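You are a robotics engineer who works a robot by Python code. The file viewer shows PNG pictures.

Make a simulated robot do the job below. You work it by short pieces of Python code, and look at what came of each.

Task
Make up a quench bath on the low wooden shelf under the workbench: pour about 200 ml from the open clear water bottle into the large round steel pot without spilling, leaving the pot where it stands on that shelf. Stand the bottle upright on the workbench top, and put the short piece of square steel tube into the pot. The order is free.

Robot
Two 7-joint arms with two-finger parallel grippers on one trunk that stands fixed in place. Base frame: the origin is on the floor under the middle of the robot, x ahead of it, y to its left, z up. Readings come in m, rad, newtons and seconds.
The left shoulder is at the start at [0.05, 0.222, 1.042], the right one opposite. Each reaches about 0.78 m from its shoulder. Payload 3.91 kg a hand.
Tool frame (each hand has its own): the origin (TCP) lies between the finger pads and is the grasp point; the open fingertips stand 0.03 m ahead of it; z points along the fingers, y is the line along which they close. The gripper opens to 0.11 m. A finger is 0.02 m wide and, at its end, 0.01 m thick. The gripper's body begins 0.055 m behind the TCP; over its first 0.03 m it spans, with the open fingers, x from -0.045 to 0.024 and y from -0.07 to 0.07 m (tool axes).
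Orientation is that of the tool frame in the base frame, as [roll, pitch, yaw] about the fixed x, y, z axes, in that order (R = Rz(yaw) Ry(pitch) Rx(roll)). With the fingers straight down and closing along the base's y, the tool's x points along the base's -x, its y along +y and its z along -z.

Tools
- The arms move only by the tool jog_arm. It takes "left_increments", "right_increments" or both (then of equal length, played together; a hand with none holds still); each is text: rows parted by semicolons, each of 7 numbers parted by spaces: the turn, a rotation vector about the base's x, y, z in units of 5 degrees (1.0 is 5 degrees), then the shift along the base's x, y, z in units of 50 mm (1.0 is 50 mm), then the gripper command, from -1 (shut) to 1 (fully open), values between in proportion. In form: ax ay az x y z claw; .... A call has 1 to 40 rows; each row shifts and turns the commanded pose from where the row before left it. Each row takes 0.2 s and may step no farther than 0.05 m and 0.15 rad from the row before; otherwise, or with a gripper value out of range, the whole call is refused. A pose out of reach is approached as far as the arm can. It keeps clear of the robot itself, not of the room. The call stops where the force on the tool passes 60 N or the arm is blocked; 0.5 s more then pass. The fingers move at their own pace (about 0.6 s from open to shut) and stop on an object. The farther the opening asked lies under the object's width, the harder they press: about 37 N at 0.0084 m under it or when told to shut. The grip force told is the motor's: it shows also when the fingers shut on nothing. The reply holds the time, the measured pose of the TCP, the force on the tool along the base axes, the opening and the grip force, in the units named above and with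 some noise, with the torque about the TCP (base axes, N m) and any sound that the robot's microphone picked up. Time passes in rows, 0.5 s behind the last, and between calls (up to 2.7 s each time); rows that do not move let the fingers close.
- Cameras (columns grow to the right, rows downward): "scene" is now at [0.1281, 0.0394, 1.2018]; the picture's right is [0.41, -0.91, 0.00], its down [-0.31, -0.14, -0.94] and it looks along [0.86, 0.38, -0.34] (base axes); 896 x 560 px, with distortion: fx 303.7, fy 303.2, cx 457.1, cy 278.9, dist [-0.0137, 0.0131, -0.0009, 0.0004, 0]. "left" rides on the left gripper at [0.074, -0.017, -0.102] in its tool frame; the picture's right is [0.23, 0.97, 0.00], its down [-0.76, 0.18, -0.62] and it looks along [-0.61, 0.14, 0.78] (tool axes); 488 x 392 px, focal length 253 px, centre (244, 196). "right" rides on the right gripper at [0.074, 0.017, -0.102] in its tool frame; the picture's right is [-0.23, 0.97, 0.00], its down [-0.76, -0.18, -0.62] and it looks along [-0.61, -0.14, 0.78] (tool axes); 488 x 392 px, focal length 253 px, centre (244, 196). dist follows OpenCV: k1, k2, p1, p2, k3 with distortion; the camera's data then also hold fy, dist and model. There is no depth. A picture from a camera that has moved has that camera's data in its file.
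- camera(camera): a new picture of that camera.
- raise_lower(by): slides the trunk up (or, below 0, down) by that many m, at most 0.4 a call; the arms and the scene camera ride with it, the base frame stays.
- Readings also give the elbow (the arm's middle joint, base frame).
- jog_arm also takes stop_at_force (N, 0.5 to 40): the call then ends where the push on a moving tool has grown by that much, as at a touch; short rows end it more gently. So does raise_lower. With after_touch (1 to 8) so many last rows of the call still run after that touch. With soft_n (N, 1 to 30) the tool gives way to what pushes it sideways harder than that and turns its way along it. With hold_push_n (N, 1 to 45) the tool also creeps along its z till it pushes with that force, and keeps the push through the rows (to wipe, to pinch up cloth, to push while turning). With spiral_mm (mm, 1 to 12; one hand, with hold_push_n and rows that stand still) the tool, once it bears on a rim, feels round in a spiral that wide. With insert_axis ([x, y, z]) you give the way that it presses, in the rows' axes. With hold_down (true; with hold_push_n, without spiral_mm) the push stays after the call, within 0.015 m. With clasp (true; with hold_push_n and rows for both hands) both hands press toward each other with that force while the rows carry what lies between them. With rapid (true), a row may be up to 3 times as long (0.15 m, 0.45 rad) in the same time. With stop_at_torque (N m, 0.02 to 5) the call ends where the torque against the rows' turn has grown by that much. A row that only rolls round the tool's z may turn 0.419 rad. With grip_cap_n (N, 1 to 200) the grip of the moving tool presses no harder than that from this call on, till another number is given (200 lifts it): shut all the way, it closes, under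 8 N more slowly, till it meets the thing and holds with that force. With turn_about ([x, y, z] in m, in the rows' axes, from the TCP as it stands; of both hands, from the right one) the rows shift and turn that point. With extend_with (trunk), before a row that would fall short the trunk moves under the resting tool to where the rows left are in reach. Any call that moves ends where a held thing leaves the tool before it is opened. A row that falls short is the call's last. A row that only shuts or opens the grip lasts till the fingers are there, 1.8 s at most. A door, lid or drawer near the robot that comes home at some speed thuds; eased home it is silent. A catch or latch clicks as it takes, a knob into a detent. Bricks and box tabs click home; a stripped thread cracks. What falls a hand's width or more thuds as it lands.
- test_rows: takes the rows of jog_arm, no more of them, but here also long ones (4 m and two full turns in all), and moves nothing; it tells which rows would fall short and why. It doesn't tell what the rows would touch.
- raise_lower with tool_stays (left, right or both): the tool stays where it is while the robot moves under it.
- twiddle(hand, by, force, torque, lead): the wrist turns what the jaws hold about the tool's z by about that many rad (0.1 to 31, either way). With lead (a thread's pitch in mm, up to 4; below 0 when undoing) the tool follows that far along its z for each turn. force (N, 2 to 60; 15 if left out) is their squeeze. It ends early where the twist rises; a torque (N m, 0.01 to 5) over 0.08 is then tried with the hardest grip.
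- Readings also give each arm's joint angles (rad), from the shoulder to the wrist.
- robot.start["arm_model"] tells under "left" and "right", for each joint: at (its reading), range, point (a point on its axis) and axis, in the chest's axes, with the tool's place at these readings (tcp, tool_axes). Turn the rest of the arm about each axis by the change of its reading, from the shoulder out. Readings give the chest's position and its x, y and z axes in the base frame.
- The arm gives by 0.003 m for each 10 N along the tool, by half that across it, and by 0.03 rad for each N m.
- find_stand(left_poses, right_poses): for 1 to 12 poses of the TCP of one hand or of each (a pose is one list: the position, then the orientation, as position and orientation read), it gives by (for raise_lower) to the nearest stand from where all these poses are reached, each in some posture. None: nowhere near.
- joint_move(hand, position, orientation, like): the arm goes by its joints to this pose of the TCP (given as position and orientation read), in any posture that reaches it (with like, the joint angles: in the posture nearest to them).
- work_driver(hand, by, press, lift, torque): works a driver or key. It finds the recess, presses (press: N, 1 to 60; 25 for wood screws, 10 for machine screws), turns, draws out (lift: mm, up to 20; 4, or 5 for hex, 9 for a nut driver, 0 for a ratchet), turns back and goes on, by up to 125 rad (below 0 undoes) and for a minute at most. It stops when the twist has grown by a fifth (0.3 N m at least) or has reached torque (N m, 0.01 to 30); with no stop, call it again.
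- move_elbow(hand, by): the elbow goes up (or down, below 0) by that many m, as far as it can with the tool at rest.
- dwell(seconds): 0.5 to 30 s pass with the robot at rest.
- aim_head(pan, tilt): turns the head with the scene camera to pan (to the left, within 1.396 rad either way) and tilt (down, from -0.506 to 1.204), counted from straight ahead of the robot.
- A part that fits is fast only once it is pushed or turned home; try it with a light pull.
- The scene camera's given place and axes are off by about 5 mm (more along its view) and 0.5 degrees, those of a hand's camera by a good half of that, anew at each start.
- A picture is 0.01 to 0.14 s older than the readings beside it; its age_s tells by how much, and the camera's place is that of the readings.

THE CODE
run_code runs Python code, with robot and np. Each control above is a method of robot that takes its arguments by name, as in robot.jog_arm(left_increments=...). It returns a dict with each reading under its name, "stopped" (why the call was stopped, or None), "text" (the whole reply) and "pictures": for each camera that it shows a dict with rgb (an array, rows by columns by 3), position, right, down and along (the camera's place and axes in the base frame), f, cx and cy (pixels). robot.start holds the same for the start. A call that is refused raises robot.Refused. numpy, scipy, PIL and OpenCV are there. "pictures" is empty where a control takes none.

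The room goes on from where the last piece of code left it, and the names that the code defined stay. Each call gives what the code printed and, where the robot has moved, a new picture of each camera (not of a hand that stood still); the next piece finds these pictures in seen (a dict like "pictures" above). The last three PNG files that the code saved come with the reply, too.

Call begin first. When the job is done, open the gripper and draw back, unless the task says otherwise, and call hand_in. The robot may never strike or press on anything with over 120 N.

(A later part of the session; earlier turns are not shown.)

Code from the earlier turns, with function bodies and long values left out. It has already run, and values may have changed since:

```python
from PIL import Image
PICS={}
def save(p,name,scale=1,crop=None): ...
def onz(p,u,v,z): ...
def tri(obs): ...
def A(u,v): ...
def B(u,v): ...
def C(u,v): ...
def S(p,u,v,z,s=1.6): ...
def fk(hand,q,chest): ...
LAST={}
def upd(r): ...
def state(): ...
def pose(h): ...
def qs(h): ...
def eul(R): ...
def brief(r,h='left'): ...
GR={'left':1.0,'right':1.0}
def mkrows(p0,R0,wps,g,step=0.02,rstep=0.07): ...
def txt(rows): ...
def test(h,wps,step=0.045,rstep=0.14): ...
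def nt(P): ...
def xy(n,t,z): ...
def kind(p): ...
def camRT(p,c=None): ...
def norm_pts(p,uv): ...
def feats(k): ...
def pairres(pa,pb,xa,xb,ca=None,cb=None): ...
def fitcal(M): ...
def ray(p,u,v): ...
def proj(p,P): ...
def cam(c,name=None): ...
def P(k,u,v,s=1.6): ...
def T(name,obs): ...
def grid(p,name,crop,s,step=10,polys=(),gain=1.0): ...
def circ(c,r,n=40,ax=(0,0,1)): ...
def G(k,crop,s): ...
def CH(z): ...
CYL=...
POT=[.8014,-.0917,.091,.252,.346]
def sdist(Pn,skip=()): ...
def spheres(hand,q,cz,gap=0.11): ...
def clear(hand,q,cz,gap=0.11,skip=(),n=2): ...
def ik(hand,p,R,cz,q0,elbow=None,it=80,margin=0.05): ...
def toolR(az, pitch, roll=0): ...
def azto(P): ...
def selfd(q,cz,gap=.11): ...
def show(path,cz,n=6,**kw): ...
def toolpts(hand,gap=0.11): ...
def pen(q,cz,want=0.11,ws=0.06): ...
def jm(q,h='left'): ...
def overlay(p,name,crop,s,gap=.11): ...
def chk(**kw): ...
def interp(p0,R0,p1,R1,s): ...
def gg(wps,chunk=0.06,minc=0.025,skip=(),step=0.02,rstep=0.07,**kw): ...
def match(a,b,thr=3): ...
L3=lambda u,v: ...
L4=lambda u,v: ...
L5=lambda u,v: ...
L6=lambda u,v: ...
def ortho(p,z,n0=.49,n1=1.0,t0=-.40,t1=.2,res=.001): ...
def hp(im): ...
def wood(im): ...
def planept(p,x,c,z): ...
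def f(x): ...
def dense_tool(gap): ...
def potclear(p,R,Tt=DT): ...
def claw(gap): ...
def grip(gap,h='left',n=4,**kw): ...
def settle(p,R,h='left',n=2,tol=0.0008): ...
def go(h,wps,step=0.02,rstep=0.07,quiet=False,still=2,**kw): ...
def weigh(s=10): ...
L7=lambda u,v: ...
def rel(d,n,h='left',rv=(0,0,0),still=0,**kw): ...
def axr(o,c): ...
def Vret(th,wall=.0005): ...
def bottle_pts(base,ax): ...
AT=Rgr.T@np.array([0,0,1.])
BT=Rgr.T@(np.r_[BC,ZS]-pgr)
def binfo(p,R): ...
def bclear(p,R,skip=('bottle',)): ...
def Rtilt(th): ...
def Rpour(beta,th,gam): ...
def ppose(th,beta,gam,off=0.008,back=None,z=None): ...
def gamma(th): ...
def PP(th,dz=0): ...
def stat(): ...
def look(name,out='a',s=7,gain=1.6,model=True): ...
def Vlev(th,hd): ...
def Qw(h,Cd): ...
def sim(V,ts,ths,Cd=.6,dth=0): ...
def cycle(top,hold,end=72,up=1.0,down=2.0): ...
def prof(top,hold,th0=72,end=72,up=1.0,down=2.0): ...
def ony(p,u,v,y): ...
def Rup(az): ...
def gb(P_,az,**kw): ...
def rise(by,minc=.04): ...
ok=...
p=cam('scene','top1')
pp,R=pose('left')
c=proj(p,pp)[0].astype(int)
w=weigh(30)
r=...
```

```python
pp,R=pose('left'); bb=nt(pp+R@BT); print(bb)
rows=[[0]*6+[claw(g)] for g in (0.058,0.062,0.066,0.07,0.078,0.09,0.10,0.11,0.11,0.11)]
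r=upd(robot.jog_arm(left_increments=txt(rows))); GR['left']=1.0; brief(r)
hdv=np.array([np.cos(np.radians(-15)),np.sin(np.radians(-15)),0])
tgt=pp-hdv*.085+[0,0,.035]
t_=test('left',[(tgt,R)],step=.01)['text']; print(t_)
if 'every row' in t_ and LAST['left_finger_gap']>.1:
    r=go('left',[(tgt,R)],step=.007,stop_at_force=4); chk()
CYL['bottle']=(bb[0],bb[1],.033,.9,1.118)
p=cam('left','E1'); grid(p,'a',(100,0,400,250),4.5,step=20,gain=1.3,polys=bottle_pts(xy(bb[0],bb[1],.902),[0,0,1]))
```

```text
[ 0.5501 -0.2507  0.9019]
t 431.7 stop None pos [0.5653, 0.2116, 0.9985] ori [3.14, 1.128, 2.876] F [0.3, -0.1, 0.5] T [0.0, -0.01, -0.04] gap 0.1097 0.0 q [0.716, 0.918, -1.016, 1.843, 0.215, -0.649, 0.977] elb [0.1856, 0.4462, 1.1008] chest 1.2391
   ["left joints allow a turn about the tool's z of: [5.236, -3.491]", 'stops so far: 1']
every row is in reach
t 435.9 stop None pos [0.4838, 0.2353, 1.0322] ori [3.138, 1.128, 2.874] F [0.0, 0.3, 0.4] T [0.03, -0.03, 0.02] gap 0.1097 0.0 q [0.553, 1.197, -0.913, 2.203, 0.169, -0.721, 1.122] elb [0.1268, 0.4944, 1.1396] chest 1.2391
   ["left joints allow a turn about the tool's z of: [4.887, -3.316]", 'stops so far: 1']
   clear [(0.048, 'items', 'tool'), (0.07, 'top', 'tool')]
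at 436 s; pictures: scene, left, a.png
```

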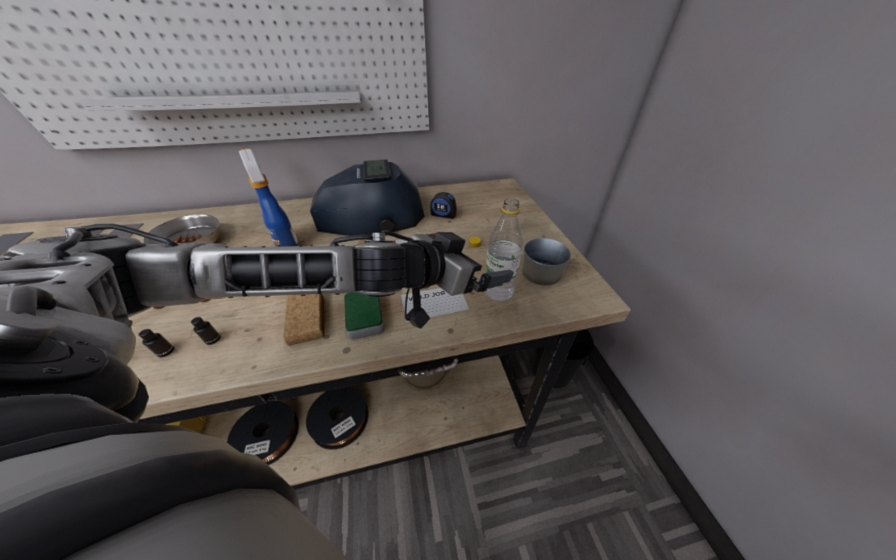

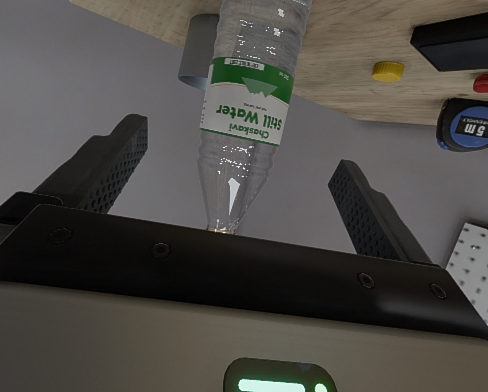

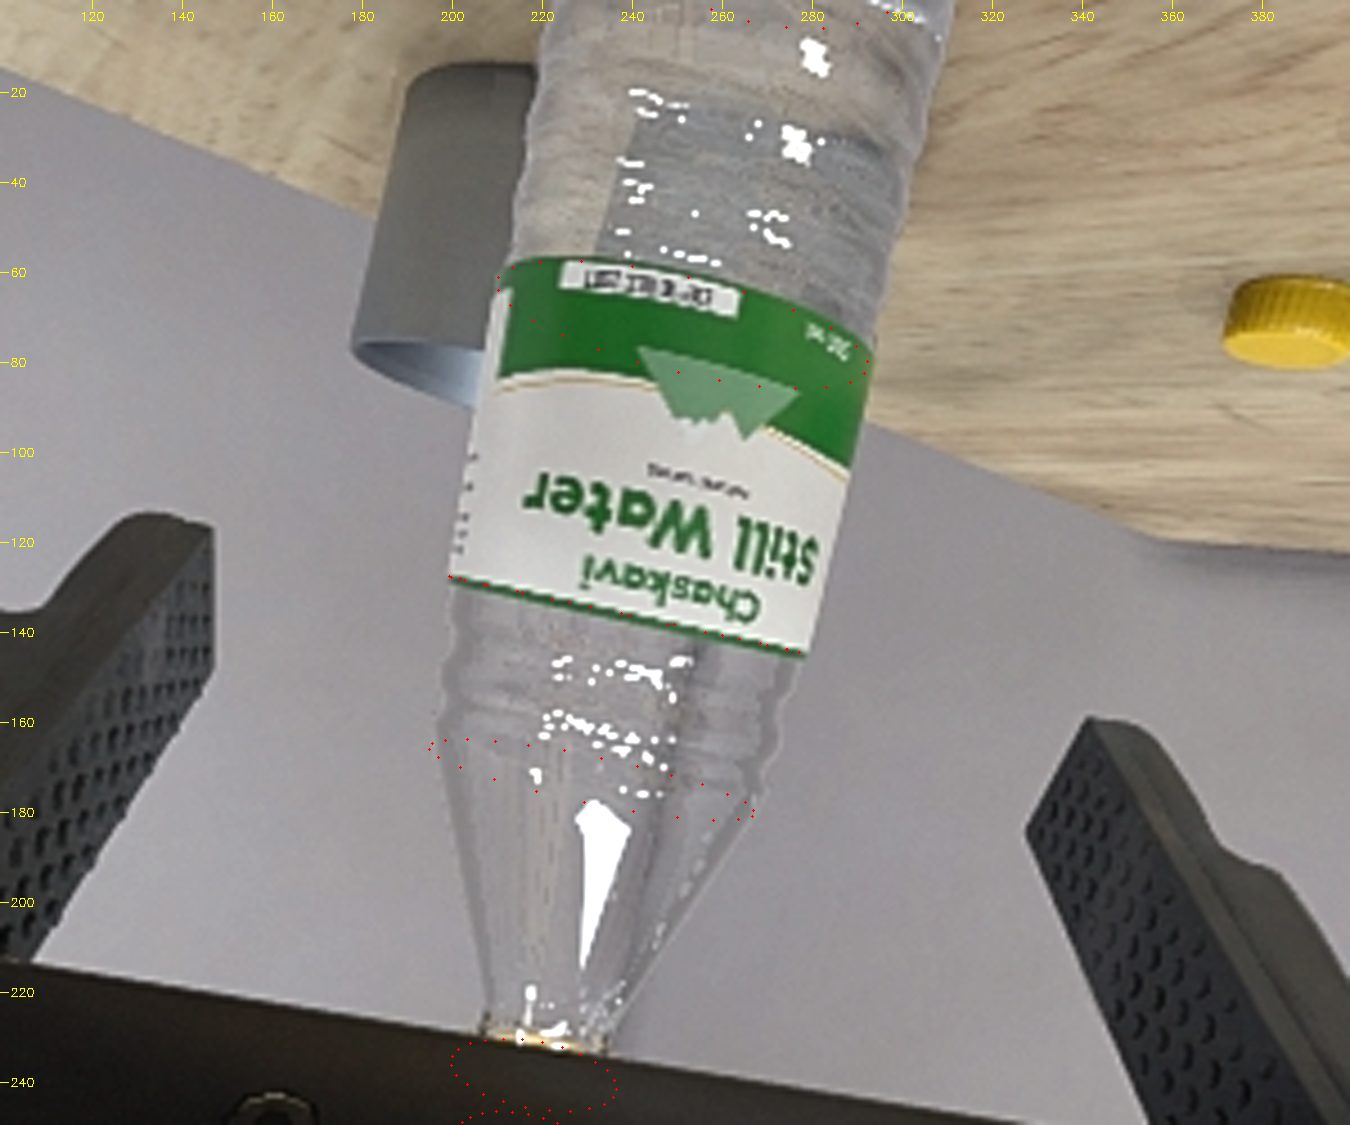

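```python
wp=[([0.47,0.27,1.15],toolR(-15,25)),([0.47,0.34,1.42],toolR(-10,25))]
t_=test('left',wp,step=.03)['text']; print(t_)
if 'every row' in t_: ok=gg(wp,chunk=.08,minc=.02)
q=qs('left'); cz=LAST['chest position'][2]
print([(round(d,2),clear('left',q,cz-d,n=1)) for d in np.arange(0,.32,.05)])
```

```text
every row is in reach
[ 0.515 -0.159  1.092] [ 0.67  1.33 -0.86  2.29  0.42 -0.74  1.04] el [0.44 0.28 1.18] [(0.045, 'bottle', 'tool'), (0.064, 'items3', 'tool')] 0.0015 1.2391
[ 0.523 -0.141  1.15 ] [ 0.78  1.45 -0.78  2.33  0.68 -0.74  0.93] el [0.43 0.3  1.21] [(0.056, 'bottle', 'tool'), (0.056, 'items3', 'tool')] 0.0008 1.2391
[ 0.535 -0.128  1.218] [ 0.94  1.47 -0.67  2.28  1.01 -0.86  0.75] el [0.43 0.3  1.23] [(0.06, 'items3', 'tool'), (0.097, 'bottle', 'tool')] 0.001 1.2391
[ 0.549 -0.117  1.285] [ 1.17  1.4  -0.63  2.18  1.22 -1.08  0.61] el [0.44 0.28 1.23] [(0.11, 'items3', 'tool'), (0.158, 'bottle', 'tool')] 0.0013 1.2364
[ 0.559 -0.103  1.354] [ 1.37  1.27 -0.57  2.02  1.32 -1.33  0.48] el [0.46 0.25 1.23] [(0.121, 'items3', 'upper'), (0.169, 'items2', 'upper')] 0.0023 1.2365
[ 0.574 -0.095  1.418] [ 1.59  1.11 -0.58  1.82  1.29 -1.54  0.4 ] el [0.48 0.21 1.26] [(0.116, 'items3', 'upper'), (0.203, 'items2', 'upper')] 0.0036 1.2365
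t 443.7 stop None pos [0.4726, 0.3387, 1.4179] ori [-3.139, 1.134, 2.974] F [0.1, 0.9, 0.2] T [-0.03, 0.02, -0.03] gap 0.1097 0.0 q [1.592, 1.107, -0.576, 1.819, 1.293, -1.539, 0.403] elb [0.1904, 0.4826, 1.2572] chest 1.2365
   ["left joints allow a turn about the tool's z of: [3.316, -2.793]", 'stops so far: 1']
[(np.float64(0.0), [(0.116, 'items3', 'upper')]), (np.float64(0.05), [(0.097, 'items3', 'upper')]), (np.float64(0.1), [(0.091, 'items3', 'upper')]), (np.float64(0.15), [(0.07, 'items2', 'upper')]), (np.float64(0.2), [(0.026, 'items', 'upper')]), (np.float64(0.25), [(-0.024, 'items', 'upper')]), (np.float64(0.3), [(-0.074, 'items', 'upper')])]
at 444 s; pictures: scene, left
```

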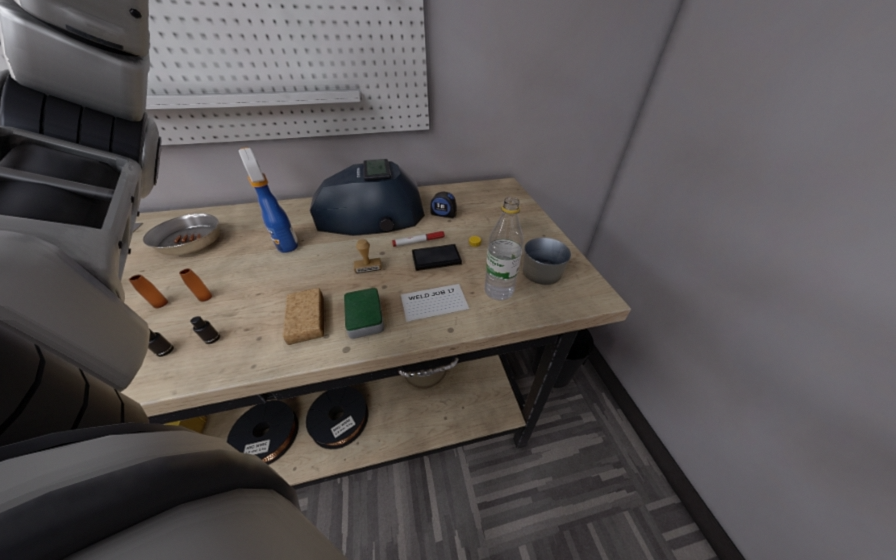

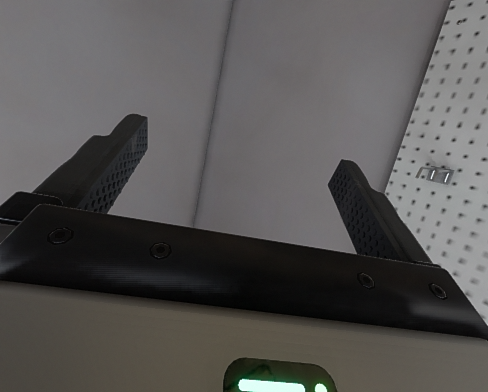

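```python
r=upd(robot.move_elbow(hand='left',by=0.09)); brief(r)
q=qs('left'); cz=LAST['chest position'][2]; d=cz-1.0408
c=min(clear('left',q,cz-x,n=1)[0] for x in np.linspace(0,d,8)); print(c)
if c[0]>0.05:
    r=upd(robot.raise_lower(by=-d)); brief(r); chk()
r=upd(robot.aim_head(pan=0.302,tilt=0.899)); print(r['head pan, tilt'])
p=cam('scene','final')
Image.fromarray(np.vstack([grid(PICS['s5'],None,(0,0,640,460),1.5,step=0,gain=1.2),grid(p,None,(0,0,640,460),1.5,step=0,gain=1.2)])).save('a.png')
grid(p,'b',(300,235,480,385),7,step=0,gain=1.7,polys=[circ(xy(POT[0],POT[1],POT[4]),POT[2],30)])
```

```text
t 446.0 stop None pos [0.4726, 0.3389, 1.419] ori [-3.138, 1.136, 2.974] F [-0.2, -0.2, 0.5] T [-0.01, 0.0, 0.0] gap 0.1097 0.0 q [2.796, 1.241, -2.089, 1.826, 1.635, -1.066, 0.457] elb [0.0987, 0.4978, 1.3434] chest 1.2396
   ['stops so far: 1']
(0.04, 'items3', 'tool')
[0.3, 0.897]
at 447 s; pictures: scene, a.png, b.png
```

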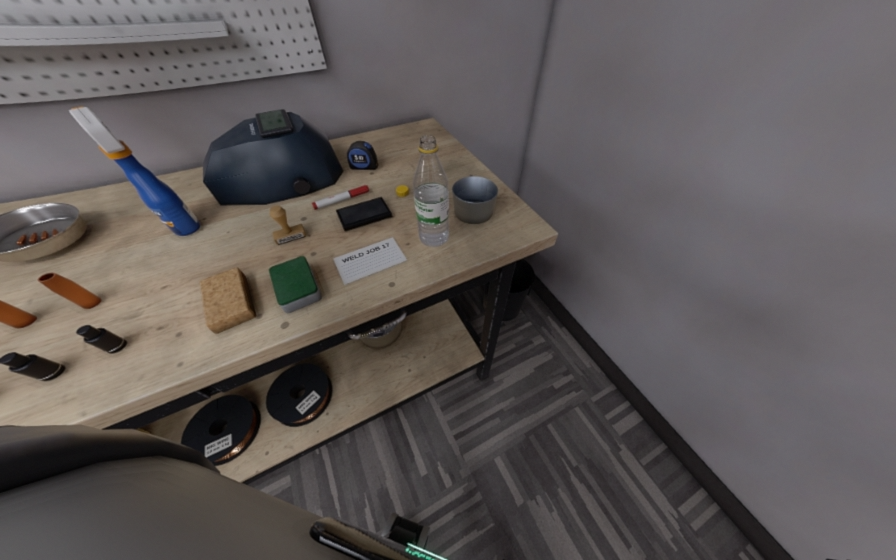

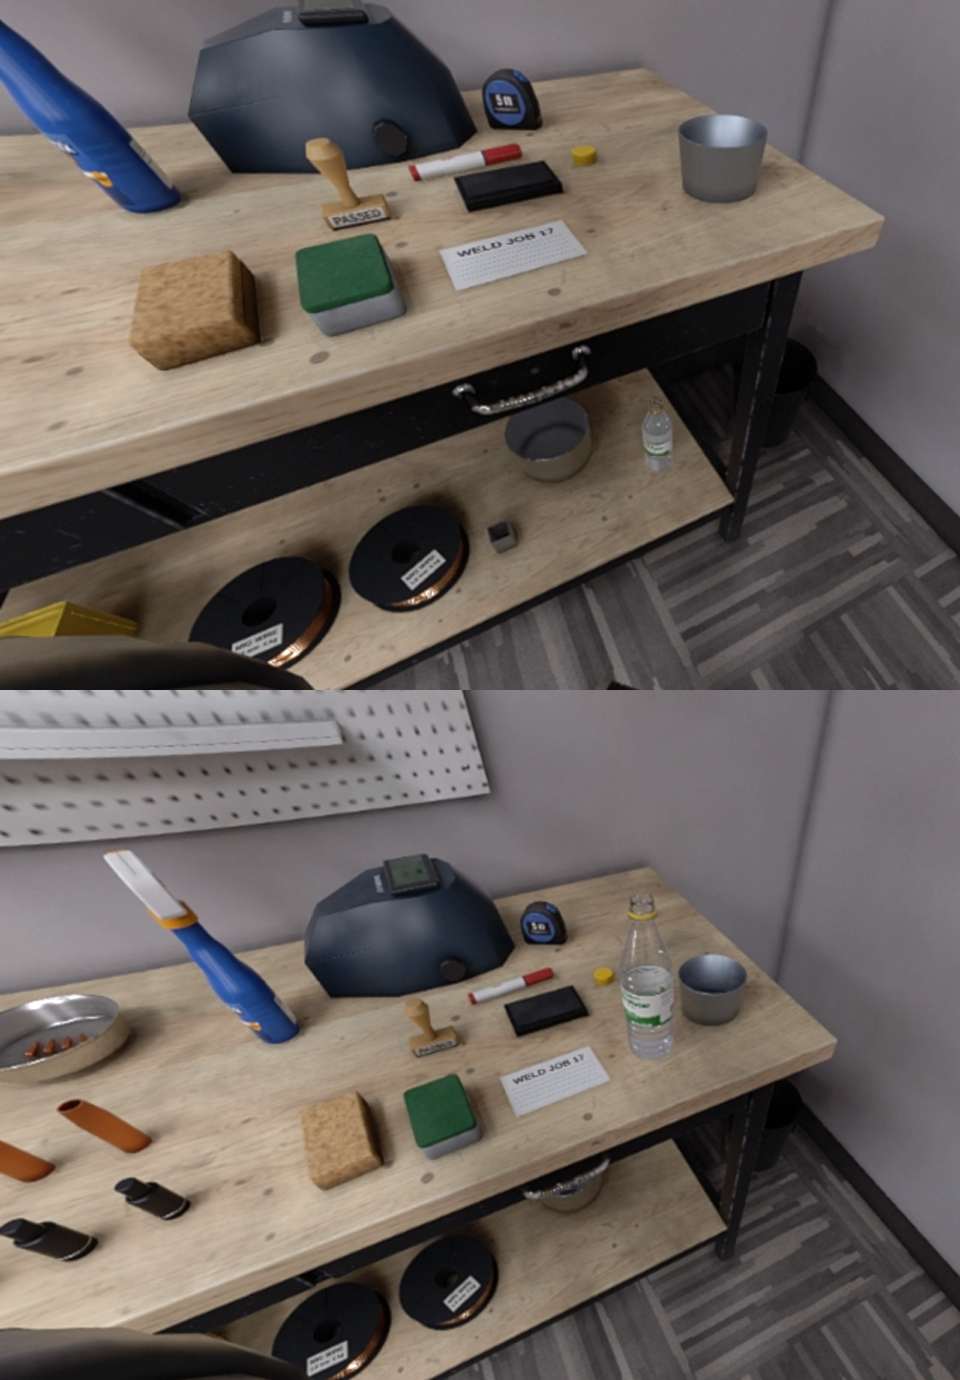

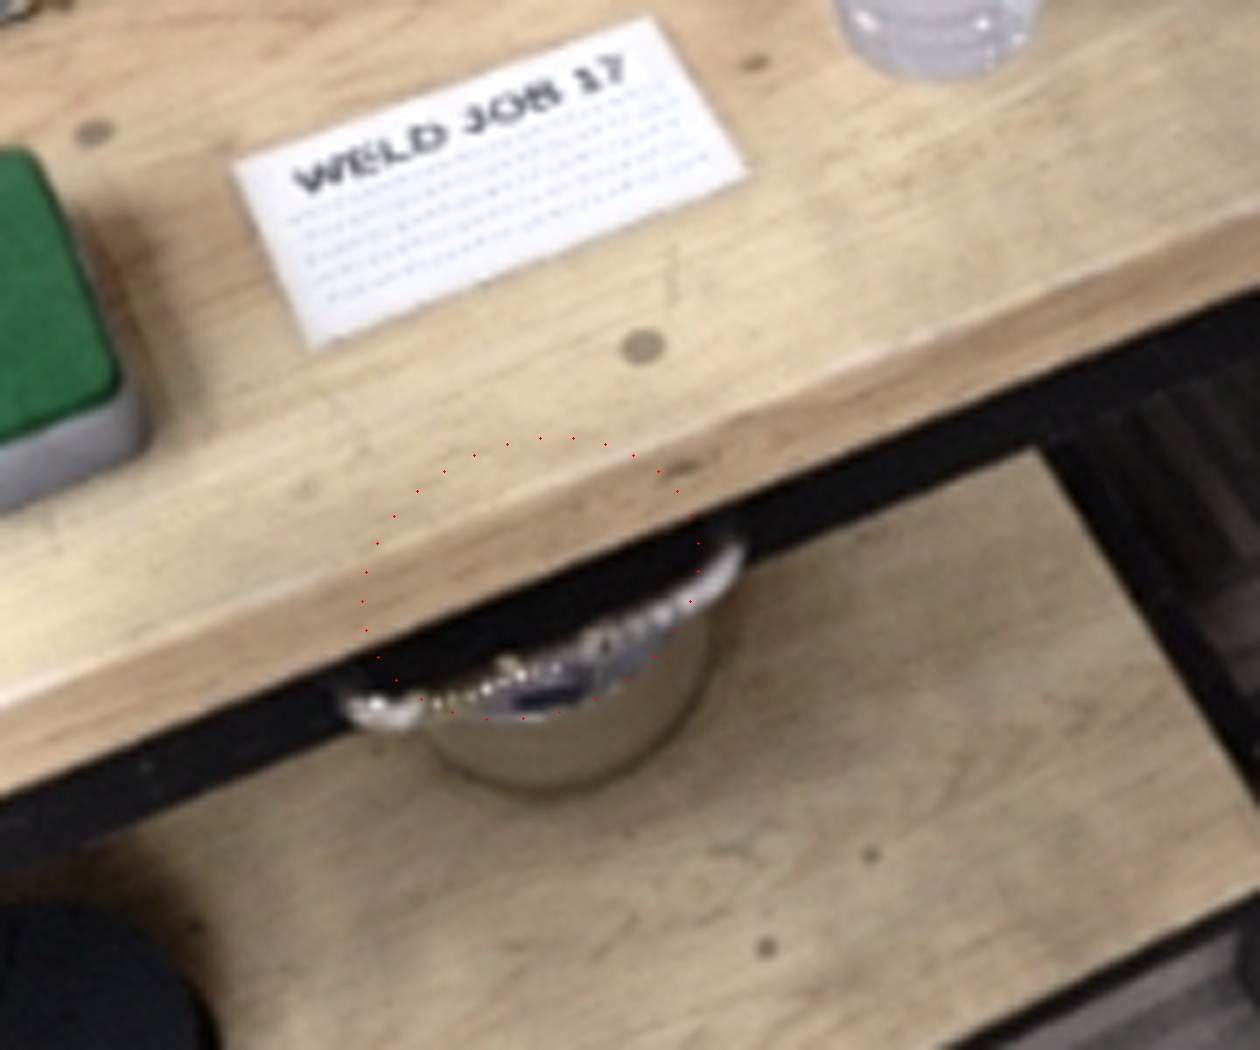

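Request:
hand_in()

```text
Handed in.
```

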